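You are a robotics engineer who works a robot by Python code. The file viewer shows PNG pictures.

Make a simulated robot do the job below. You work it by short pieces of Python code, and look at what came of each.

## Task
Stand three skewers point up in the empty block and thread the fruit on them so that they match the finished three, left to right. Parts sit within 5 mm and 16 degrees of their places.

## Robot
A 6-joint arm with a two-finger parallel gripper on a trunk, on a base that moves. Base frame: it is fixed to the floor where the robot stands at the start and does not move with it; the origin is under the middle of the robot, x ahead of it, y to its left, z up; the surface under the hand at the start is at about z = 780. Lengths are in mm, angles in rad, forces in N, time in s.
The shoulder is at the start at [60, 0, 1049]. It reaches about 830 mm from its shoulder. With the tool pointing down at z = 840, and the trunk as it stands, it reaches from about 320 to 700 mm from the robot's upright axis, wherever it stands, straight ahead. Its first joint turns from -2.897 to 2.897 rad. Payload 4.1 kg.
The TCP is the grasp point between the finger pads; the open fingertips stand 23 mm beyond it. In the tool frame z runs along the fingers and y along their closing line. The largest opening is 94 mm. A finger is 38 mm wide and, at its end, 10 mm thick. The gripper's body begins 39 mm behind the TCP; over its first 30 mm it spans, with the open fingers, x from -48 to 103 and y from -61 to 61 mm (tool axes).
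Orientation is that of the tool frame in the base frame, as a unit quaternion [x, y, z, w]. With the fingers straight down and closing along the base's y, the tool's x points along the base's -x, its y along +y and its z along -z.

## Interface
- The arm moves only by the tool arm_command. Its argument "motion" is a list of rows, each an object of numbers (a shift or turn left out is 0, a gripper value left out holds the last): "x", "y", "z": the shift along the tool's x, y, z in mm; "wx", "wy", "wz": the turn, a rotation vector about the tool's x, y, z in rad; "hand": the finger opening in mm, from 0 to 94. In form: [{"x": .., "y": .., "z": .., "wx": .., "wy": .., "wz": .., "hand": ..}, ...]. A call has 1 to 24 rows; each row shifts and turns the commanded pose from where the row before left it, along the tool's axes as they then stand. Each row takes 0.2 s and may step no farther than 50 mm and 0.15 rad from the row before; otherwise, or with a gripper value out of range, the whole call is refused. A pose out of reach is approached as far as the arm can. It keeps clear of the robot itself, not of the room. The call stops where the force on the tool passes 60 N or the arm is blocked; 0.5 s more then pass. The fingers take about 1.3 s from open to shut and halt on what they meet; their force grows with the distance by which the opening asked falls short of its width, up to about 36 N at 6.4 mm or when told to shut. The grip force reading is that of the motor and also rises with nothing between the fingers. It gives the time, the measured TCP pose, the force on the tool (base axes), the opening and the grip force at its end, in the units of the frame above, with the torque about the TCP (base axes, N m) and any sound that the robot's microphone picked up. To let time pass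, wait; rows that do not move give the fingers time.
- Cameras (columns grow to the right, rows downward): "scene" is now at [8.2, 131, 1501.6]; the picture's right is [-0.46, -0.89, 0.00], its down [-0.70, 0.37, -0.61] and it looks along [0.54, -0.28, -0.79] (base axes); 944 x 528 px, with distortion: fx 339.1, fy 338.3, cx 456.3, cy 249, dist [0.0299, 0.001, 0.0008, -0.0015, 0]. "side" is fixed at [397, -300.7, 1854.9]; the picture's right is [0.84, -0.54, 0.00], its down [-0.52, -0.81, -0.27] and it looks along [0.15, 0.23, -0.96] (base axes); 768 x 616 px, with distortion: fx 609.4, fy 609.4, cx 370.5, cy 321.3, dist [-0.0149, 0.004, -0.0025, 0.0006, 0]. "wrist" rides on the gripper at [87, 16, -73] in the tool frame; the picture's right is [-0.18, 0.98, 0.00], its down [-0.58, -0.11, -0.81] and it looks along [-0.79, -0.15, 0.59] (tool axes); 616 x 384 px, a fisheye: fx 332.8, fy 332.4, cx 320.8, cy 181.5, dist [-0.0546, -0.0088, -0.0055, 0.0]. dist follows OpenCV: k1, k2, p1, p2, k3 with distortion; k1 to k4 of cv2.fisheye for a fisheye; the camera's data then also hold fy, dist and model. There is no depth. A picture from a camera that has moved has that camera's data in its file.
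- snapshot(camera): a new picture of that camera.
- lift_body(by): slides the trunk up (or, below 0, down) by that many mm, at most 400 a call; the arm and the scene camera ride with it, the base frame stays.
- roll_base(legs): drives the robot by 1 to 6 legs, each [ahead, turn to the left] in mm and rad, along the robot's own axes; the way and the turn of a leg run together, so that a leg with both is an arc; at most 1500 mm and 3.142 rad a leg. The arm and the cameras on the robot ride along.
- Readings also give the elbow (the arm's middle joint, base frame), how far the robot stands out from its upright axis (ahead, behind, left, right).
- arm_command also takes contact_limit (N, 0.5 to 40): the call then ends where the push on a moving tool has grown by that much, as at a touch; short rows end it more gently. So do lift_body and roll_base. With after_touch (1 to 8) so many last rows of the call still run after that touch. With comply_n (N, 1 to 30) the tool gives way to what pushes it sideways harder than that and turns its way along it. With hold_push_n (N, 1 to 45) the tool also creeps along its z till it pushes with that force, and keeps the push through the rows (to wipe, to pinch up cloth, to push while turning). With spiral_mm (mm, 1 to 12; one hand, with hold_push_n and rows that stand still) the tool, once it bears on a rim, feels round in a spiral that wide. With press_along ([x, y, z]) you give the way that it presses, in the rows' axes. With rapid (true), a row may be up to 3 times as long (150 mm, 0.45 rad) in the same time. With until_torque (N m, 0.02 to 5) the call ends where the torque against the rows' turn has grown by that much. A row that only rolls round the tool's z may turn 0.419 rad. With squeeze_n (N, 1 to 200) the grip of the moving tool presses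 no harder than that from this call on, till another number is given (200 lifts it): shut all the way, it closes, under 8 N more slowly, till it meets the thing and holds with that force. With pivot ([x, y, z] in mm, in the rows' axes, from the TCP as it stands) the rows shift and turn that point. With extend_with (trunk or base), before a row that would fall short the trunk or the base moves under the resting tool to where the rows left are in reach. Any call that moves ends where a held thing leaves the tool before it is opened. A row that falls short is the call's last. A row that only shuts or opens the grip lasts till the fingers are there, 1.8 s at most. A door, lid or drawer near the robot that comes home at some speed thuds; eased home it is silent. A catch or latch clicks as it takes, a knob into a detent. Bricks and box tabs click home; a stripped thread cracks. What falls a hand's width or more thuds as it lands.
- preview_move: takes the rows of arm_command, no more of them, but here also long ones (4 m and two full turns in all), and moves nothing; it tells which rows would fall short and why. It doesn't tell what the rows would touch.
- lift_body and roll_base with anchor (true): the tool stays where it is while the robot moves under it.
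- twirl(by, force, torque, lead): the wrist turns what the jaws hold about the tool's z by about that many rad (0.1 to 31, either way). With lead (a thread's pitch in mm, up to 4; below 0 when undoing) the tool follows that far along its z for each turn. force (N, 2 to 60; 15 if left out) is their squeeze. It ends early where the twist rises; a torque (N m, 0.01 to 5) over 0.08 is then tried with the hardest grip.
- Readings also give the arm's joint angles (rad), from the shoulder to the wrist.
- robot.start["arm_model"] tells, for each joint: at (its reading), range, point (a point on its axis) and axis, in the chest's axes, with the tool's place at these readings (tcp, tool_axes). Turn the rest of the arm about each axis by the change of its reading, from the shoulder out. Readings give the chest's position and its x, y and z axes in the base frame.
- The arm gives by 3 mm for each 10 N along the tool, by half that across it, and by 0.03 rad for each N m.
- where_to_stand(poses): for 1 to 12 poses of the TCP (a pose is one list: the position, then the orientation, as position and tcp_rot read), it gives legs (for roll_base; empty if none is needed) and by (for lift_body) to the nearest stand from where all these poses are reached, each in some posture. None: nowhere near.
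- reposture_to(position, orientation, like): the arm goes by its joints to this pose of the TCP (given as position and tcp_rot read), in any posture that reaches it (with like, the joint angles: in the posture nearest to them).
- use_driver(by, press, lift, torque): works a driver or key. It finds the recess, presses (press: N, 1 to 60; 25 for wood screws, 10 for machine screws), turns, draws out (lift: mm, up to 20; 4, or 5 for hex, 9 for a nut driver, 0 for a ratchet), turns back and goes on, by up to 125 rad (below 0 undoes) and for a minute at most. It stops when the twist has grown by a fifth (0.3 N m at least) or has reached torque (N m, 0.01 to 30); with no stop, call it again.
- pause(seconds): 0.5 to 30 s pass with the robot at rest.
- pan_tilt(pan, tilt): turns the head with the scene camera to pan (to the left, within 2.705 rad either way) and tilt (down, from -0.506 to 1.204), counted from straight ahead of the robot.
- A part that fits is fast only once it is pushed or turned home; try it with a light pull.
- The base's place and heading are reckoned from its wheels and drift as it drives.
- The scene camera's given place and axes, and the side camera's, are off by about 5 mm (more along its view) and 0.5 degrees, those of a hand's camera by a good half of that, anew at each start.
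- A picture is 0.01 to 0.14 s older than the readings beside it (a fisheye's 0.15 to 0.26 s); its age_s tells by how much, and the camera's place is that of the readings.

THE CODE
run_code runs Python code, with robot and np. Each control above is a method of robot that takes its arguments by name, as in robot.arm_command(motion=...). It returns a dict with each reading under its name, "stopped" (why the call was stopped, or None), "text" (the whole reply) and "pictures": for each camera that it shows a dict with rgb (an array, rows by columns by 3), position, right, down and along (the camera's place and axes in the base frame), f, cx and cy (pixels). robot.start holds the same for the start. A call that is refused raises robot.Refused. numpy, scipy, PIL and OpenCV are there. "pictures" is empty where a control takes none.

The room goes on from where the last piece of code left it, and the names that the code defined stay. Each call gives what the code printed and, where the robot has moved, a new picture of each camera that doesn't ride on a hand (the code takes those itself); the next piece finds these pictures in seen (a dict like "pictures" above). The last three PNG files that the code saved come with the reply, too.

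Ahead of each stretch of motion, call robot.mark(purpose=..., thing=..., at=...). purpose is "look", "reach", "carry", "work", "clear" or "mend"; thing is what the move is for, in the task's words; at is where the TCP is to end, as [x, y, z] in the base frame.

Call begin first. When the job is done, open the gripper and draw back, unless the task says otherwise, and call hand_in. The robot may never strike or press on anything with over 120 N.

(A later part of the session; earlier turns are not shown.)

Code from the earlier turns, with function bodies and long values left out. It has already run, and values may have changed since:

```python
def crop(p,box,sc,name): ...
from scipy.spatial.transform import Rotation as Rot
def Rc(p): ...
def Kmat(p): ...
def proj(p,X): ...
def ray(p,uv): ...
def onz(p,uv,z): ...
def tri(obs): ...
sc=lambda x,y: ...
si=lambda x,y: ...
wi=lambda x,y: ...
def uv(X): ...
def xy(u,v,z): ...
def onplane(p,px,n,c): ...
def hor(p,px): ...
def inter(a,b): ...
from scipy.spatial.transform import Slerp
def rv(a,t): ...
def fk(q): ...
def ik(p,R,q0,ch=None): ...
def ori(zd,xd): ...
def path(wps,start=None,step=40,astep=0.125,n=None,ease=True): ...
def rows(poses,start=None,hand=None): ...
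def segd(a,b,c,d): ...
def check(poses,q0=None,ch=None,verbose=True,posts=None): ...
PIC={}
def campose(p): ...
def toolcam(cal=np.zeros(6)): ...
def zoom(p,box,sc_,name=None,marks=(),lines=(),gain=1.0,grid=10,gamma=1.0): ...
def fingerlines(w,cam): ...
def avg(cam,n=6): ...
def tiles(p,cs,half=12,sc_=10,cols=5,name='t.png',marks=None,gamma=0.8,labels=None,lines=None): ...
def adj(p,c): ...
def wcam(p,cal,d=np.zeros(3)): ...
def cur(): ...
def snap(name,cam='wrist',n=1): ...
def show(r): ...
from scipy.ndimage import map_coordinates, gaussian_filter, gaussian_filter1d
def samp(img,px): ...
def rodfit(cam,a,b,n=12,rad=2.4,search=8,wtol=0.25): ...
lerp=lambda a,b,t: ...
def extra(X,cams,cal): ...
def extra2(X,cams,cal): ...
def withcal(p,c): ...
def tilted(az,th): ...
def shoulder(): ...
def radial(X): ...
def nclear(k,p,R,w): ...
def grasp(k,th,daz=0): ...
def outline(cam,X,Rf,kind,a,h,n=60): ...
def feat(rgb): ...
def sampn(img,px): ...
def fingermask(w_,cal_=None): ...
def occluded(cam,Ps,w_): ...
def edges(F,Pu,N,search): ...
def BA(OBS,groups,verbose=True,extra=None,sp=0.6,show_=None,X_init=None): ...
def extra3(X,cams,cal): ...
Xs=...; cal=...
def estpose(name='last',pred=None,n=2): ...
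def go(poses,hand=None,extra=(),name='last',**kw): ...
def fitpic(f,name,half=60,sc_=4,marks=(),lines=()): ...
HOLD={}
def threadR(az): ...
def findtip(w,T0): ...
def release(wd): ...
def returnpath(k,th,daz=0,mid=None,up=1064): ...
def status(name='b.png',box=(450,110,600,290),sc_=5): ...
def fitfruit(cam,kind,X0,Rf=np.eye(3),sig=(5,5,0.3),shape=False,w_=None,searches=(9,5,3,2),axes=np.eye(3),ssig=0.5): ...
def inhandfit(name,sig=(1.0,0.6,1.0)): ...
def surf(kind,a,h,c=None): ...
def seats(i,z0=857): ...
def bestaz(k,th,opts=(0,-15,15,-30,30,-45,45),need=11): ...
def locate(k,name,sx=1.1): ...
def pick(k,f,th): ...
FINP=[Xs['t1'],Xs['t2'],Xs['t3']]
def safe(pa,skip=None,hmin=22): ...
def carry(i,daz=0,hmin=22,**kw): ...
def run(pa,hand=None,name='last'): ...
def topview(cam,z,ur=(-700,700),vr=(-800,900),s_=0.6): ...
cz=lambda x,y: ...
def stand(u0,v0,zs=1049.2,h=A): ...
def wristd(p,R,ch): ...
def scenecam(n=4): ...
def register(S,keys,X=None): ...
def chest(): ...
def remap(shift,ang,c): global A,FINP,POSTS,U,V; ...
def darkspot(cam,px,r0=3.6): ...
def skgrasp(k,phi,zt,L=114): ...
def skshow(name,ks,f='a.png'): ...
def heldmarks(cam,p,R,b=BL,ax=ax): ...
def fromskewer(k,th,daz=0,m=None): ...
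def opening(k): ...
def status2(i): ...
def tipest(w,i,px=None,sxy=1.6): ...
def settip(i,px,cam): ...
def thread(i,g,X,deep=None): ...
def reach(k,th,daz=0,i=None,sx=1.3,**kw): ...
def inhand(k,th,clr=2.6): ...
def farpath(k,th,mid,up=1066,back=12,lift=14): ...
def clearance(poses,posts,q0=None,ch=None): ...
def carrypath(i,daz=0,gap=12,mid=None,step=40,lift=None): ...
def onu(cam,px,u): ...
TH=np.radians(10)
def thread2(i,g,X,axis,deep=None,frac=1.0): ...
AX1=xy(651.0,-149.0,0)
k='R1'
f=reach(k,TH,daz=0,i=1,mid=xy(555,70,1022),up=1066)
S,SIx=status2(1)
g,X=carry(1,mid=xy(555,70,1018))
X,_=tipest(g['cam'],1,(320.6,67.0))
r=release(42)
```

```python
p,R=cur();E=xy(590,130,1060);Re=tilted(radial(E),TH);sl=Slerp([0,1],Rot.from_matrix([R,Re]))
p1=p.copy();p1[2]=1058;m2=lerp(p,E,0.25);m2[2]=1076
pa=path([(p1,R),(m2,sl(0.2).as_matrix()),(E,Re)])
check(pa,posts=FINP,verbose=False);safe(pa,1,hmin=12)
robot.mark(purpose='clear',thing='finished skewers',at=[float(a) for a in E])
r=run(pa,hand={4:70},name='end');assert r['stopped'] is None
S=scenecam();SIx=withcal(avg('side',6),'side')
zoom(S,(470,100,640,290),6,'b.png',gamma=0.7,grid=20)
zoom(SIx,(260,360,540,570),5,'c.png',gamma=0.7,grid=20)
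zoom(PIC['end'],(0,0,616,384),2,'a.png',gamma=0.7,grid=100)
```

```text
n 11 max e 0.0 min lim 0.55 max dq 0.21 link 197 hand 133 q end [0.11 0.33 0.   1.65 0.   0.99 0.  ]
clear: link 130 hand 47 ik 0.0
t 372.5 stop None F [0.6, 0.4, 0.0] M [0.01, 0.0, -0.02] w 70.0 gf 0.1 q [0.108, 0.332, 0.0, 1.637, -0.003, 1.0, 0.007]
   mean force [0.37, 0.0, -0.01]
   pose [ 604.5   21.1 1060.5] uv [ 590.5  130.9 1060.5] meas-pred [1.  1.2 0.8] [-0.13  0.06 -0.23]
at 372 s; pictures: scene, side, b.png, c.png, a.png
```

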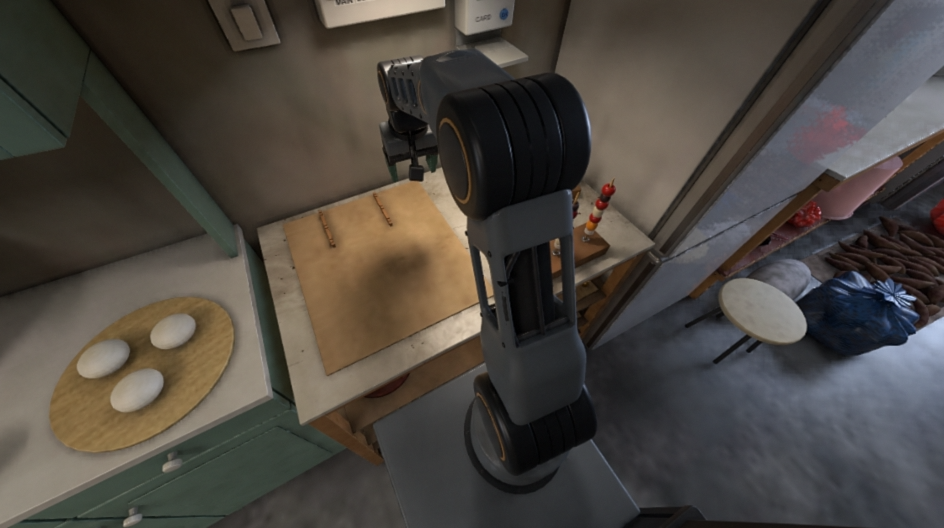

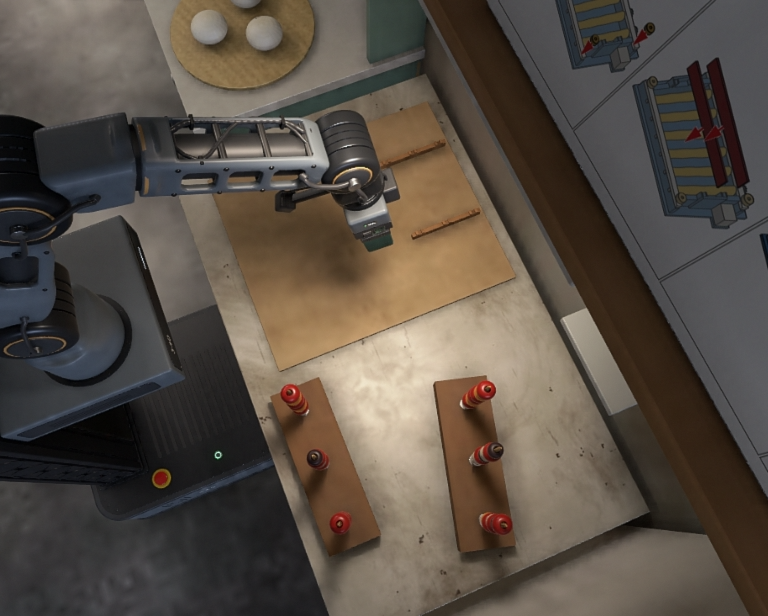

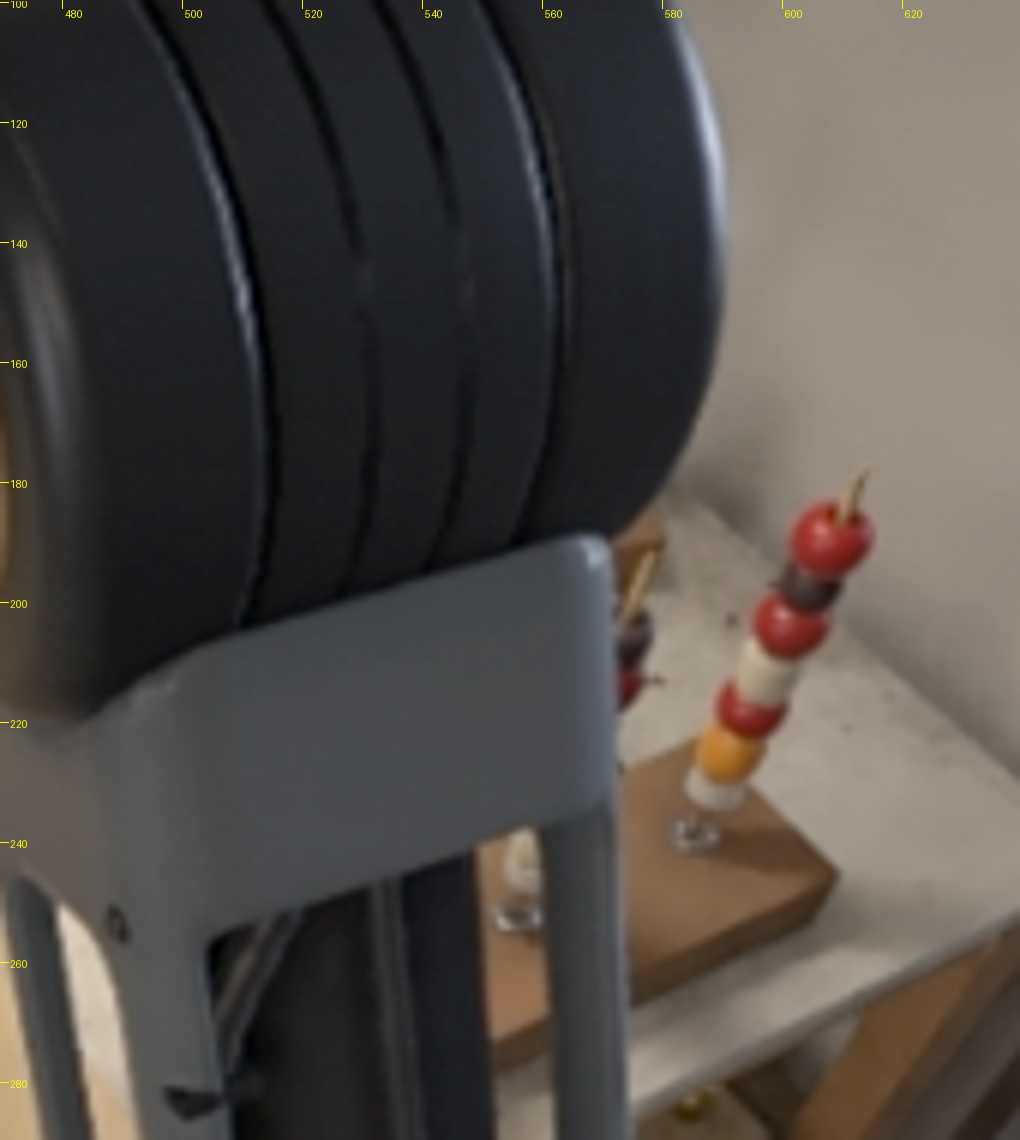

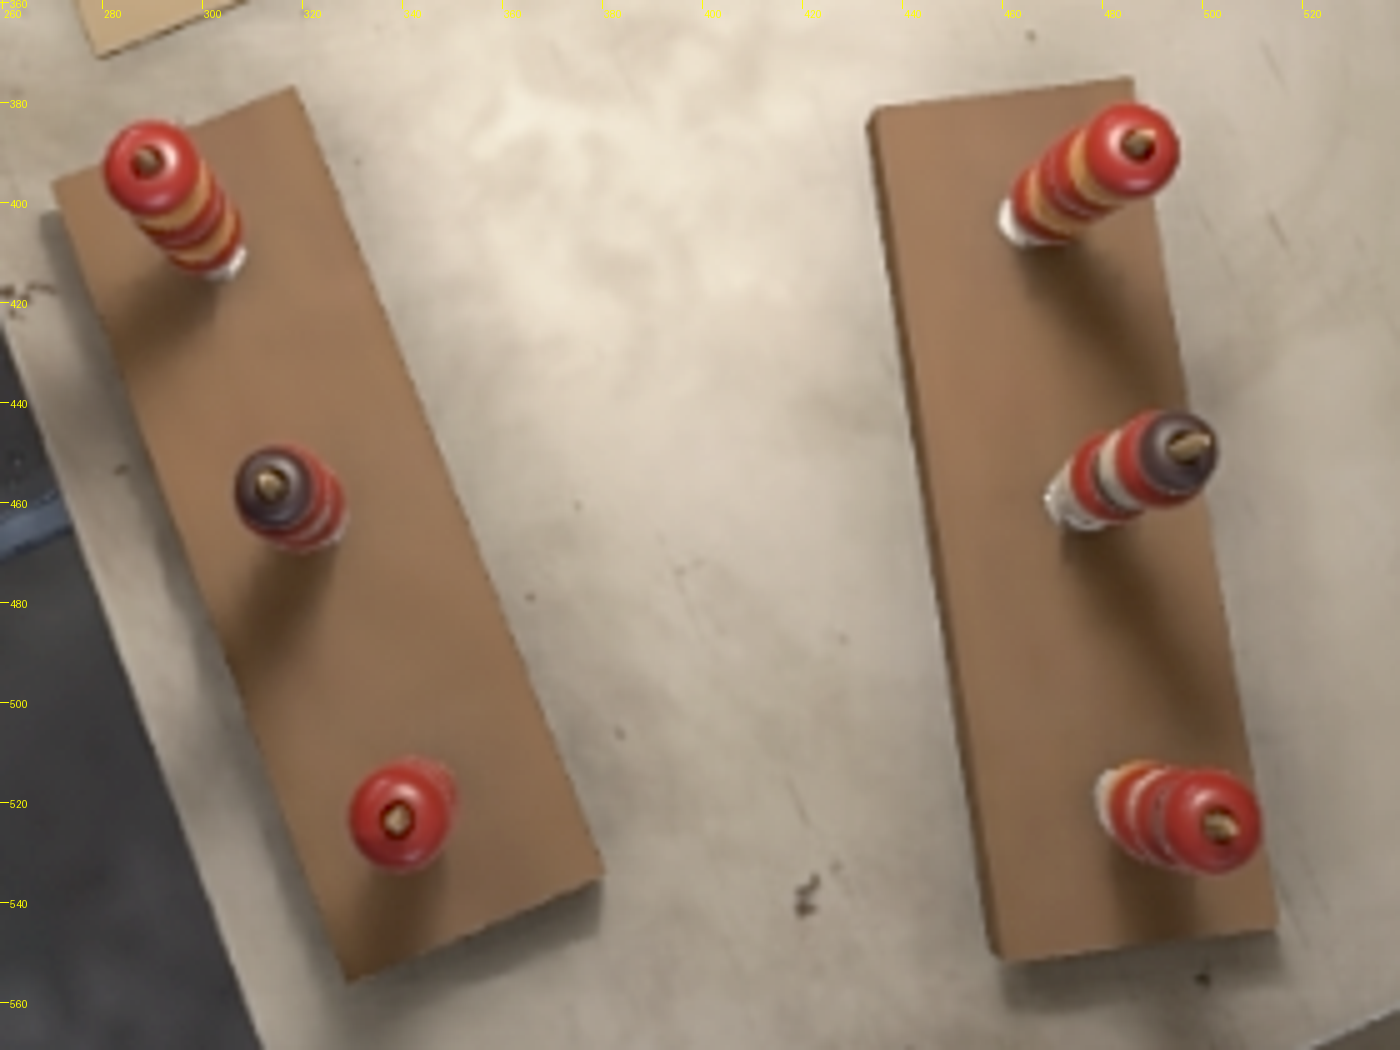

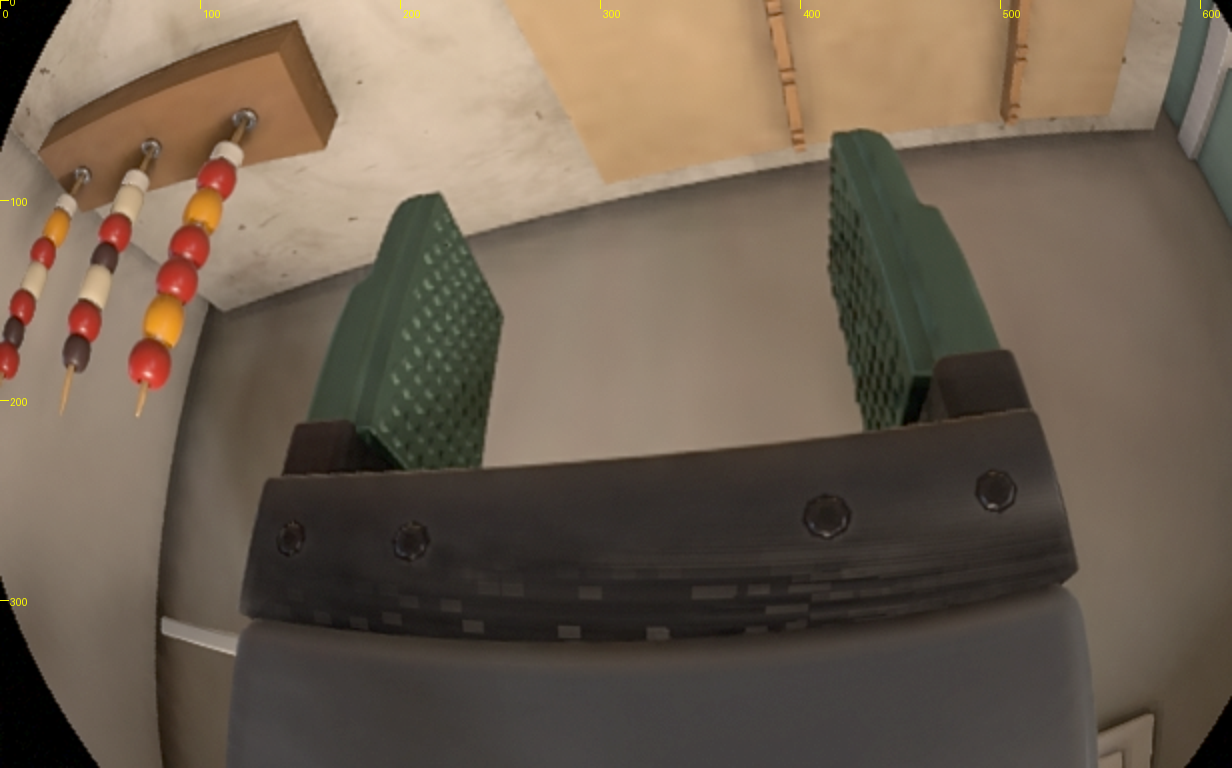

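```python
w=wcam(PIC['end'],cal)
import cv2
def circ(cam,c0,r0):
    img=cam['rgb'].astype(float);P=[]
    for a in np.linspace(0,2*np.pi,60,endpoint=False):
        n=np.array([np.cos(a),np.sin(a)]);o=np.arange(r0-1.8,r0+1.8,0.05)
        pr=samp(img,np.array(c0)+o[:,None]*n);gq=np.linalg.norm(gaussian_filter1d(pr,8,axis=0,order=1),axis=1);j=gq.argmax()
        P.append((*(np.array(c0)+o[j]*n),gq[j]))
    P=np.array(P);P=P[P[:,2]>np.percentile(P[:,2],45)]
    from scipy.optimize import least_squares
    s=least_squares(lambda x:np.hypot(P[:,0]-x[0],P[:,1]-x[1])-x[2],[*c0,r0],loss='soft_l1',f_scale=0.2);return s.x
tops={1:((486.0,389.3),9.5,992.5),2:((495.3,450.3),8,978.5),3:((501.6,523.6),10.2,986)}
for i,(c0,r0,z) in tops.items():
    x=circ(SIx,c0,r0);print(i,x.round(2),(uv(onz(SIx,x[:2],z))-uv(Xs['h%d'%i])).round(1))
fin={1:((290,393),9.5,992.5),2:((314.3,457.3),8,978.5),3:((339.6,523.4),10.2,986)}
for i,(c0,r0,z) in fin.items():
    x=circ(SIx,c0,r0);print('model',i,x.round(2),(uv(onz(SIx,x[:2],z))-uv(Xs['t%d'%i])).round(1))
for i,(a,b) in {1:((75.0,182.0),(486.0,389.3)),2:((38.3,176.8),(495.3,450.3))}.items():
    d1=ray(w,a);d2=ray(SIx,b);M1=np.eye(3)-np.outer(d1,d1);M2=np.eye(3)-np.outer(d2,d2)
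    Xq=np.linalg.solve(M1+M2,M1@w['position']+M2@SIx['position']);print(i,uv(Xq).round(1))
zoom(w,(0,30,150,220),6,'a.png',gamma=0.8,grid=20,lines=[proj(w,np.linspace(Xs['h%d'%i],Xs['h%d'%i]+[0,0,204],30)) for i in (1,2,3)])
```

```text
1 [485.78 389.89   9.62] [  1.   -7.3 176. ]
2 [495.14 450.15   8.12] [  5.3   3.3 162. ]
3 [501.43 523.92  10.72] [ -4.    1.8 169.5]
model 1 [289.8  393.35   9.73] [ -0.1   0.4 -28. ]
model 2 [314.46 457.56   8.46] [ -1.1  -0.3 -41.7]
model 3 [339.24 523.26  10.09] [ -0.5  -0.4 -34.6]
1 [ 653.  -155.1  990.4]
2 [ 631.1 -237.5  979.1]
at 372 s; pictures: a.png
```

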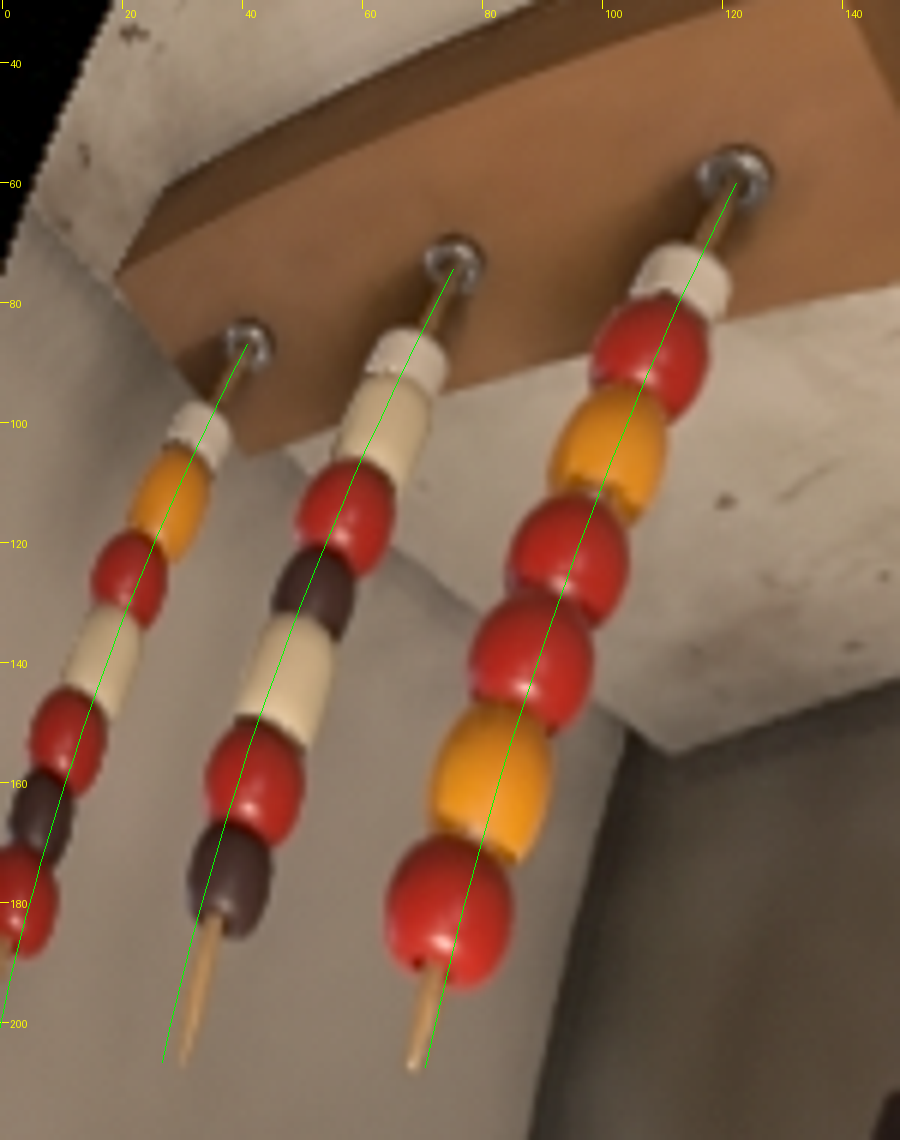

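Request:
hand_in()

```text
Handed in.
```

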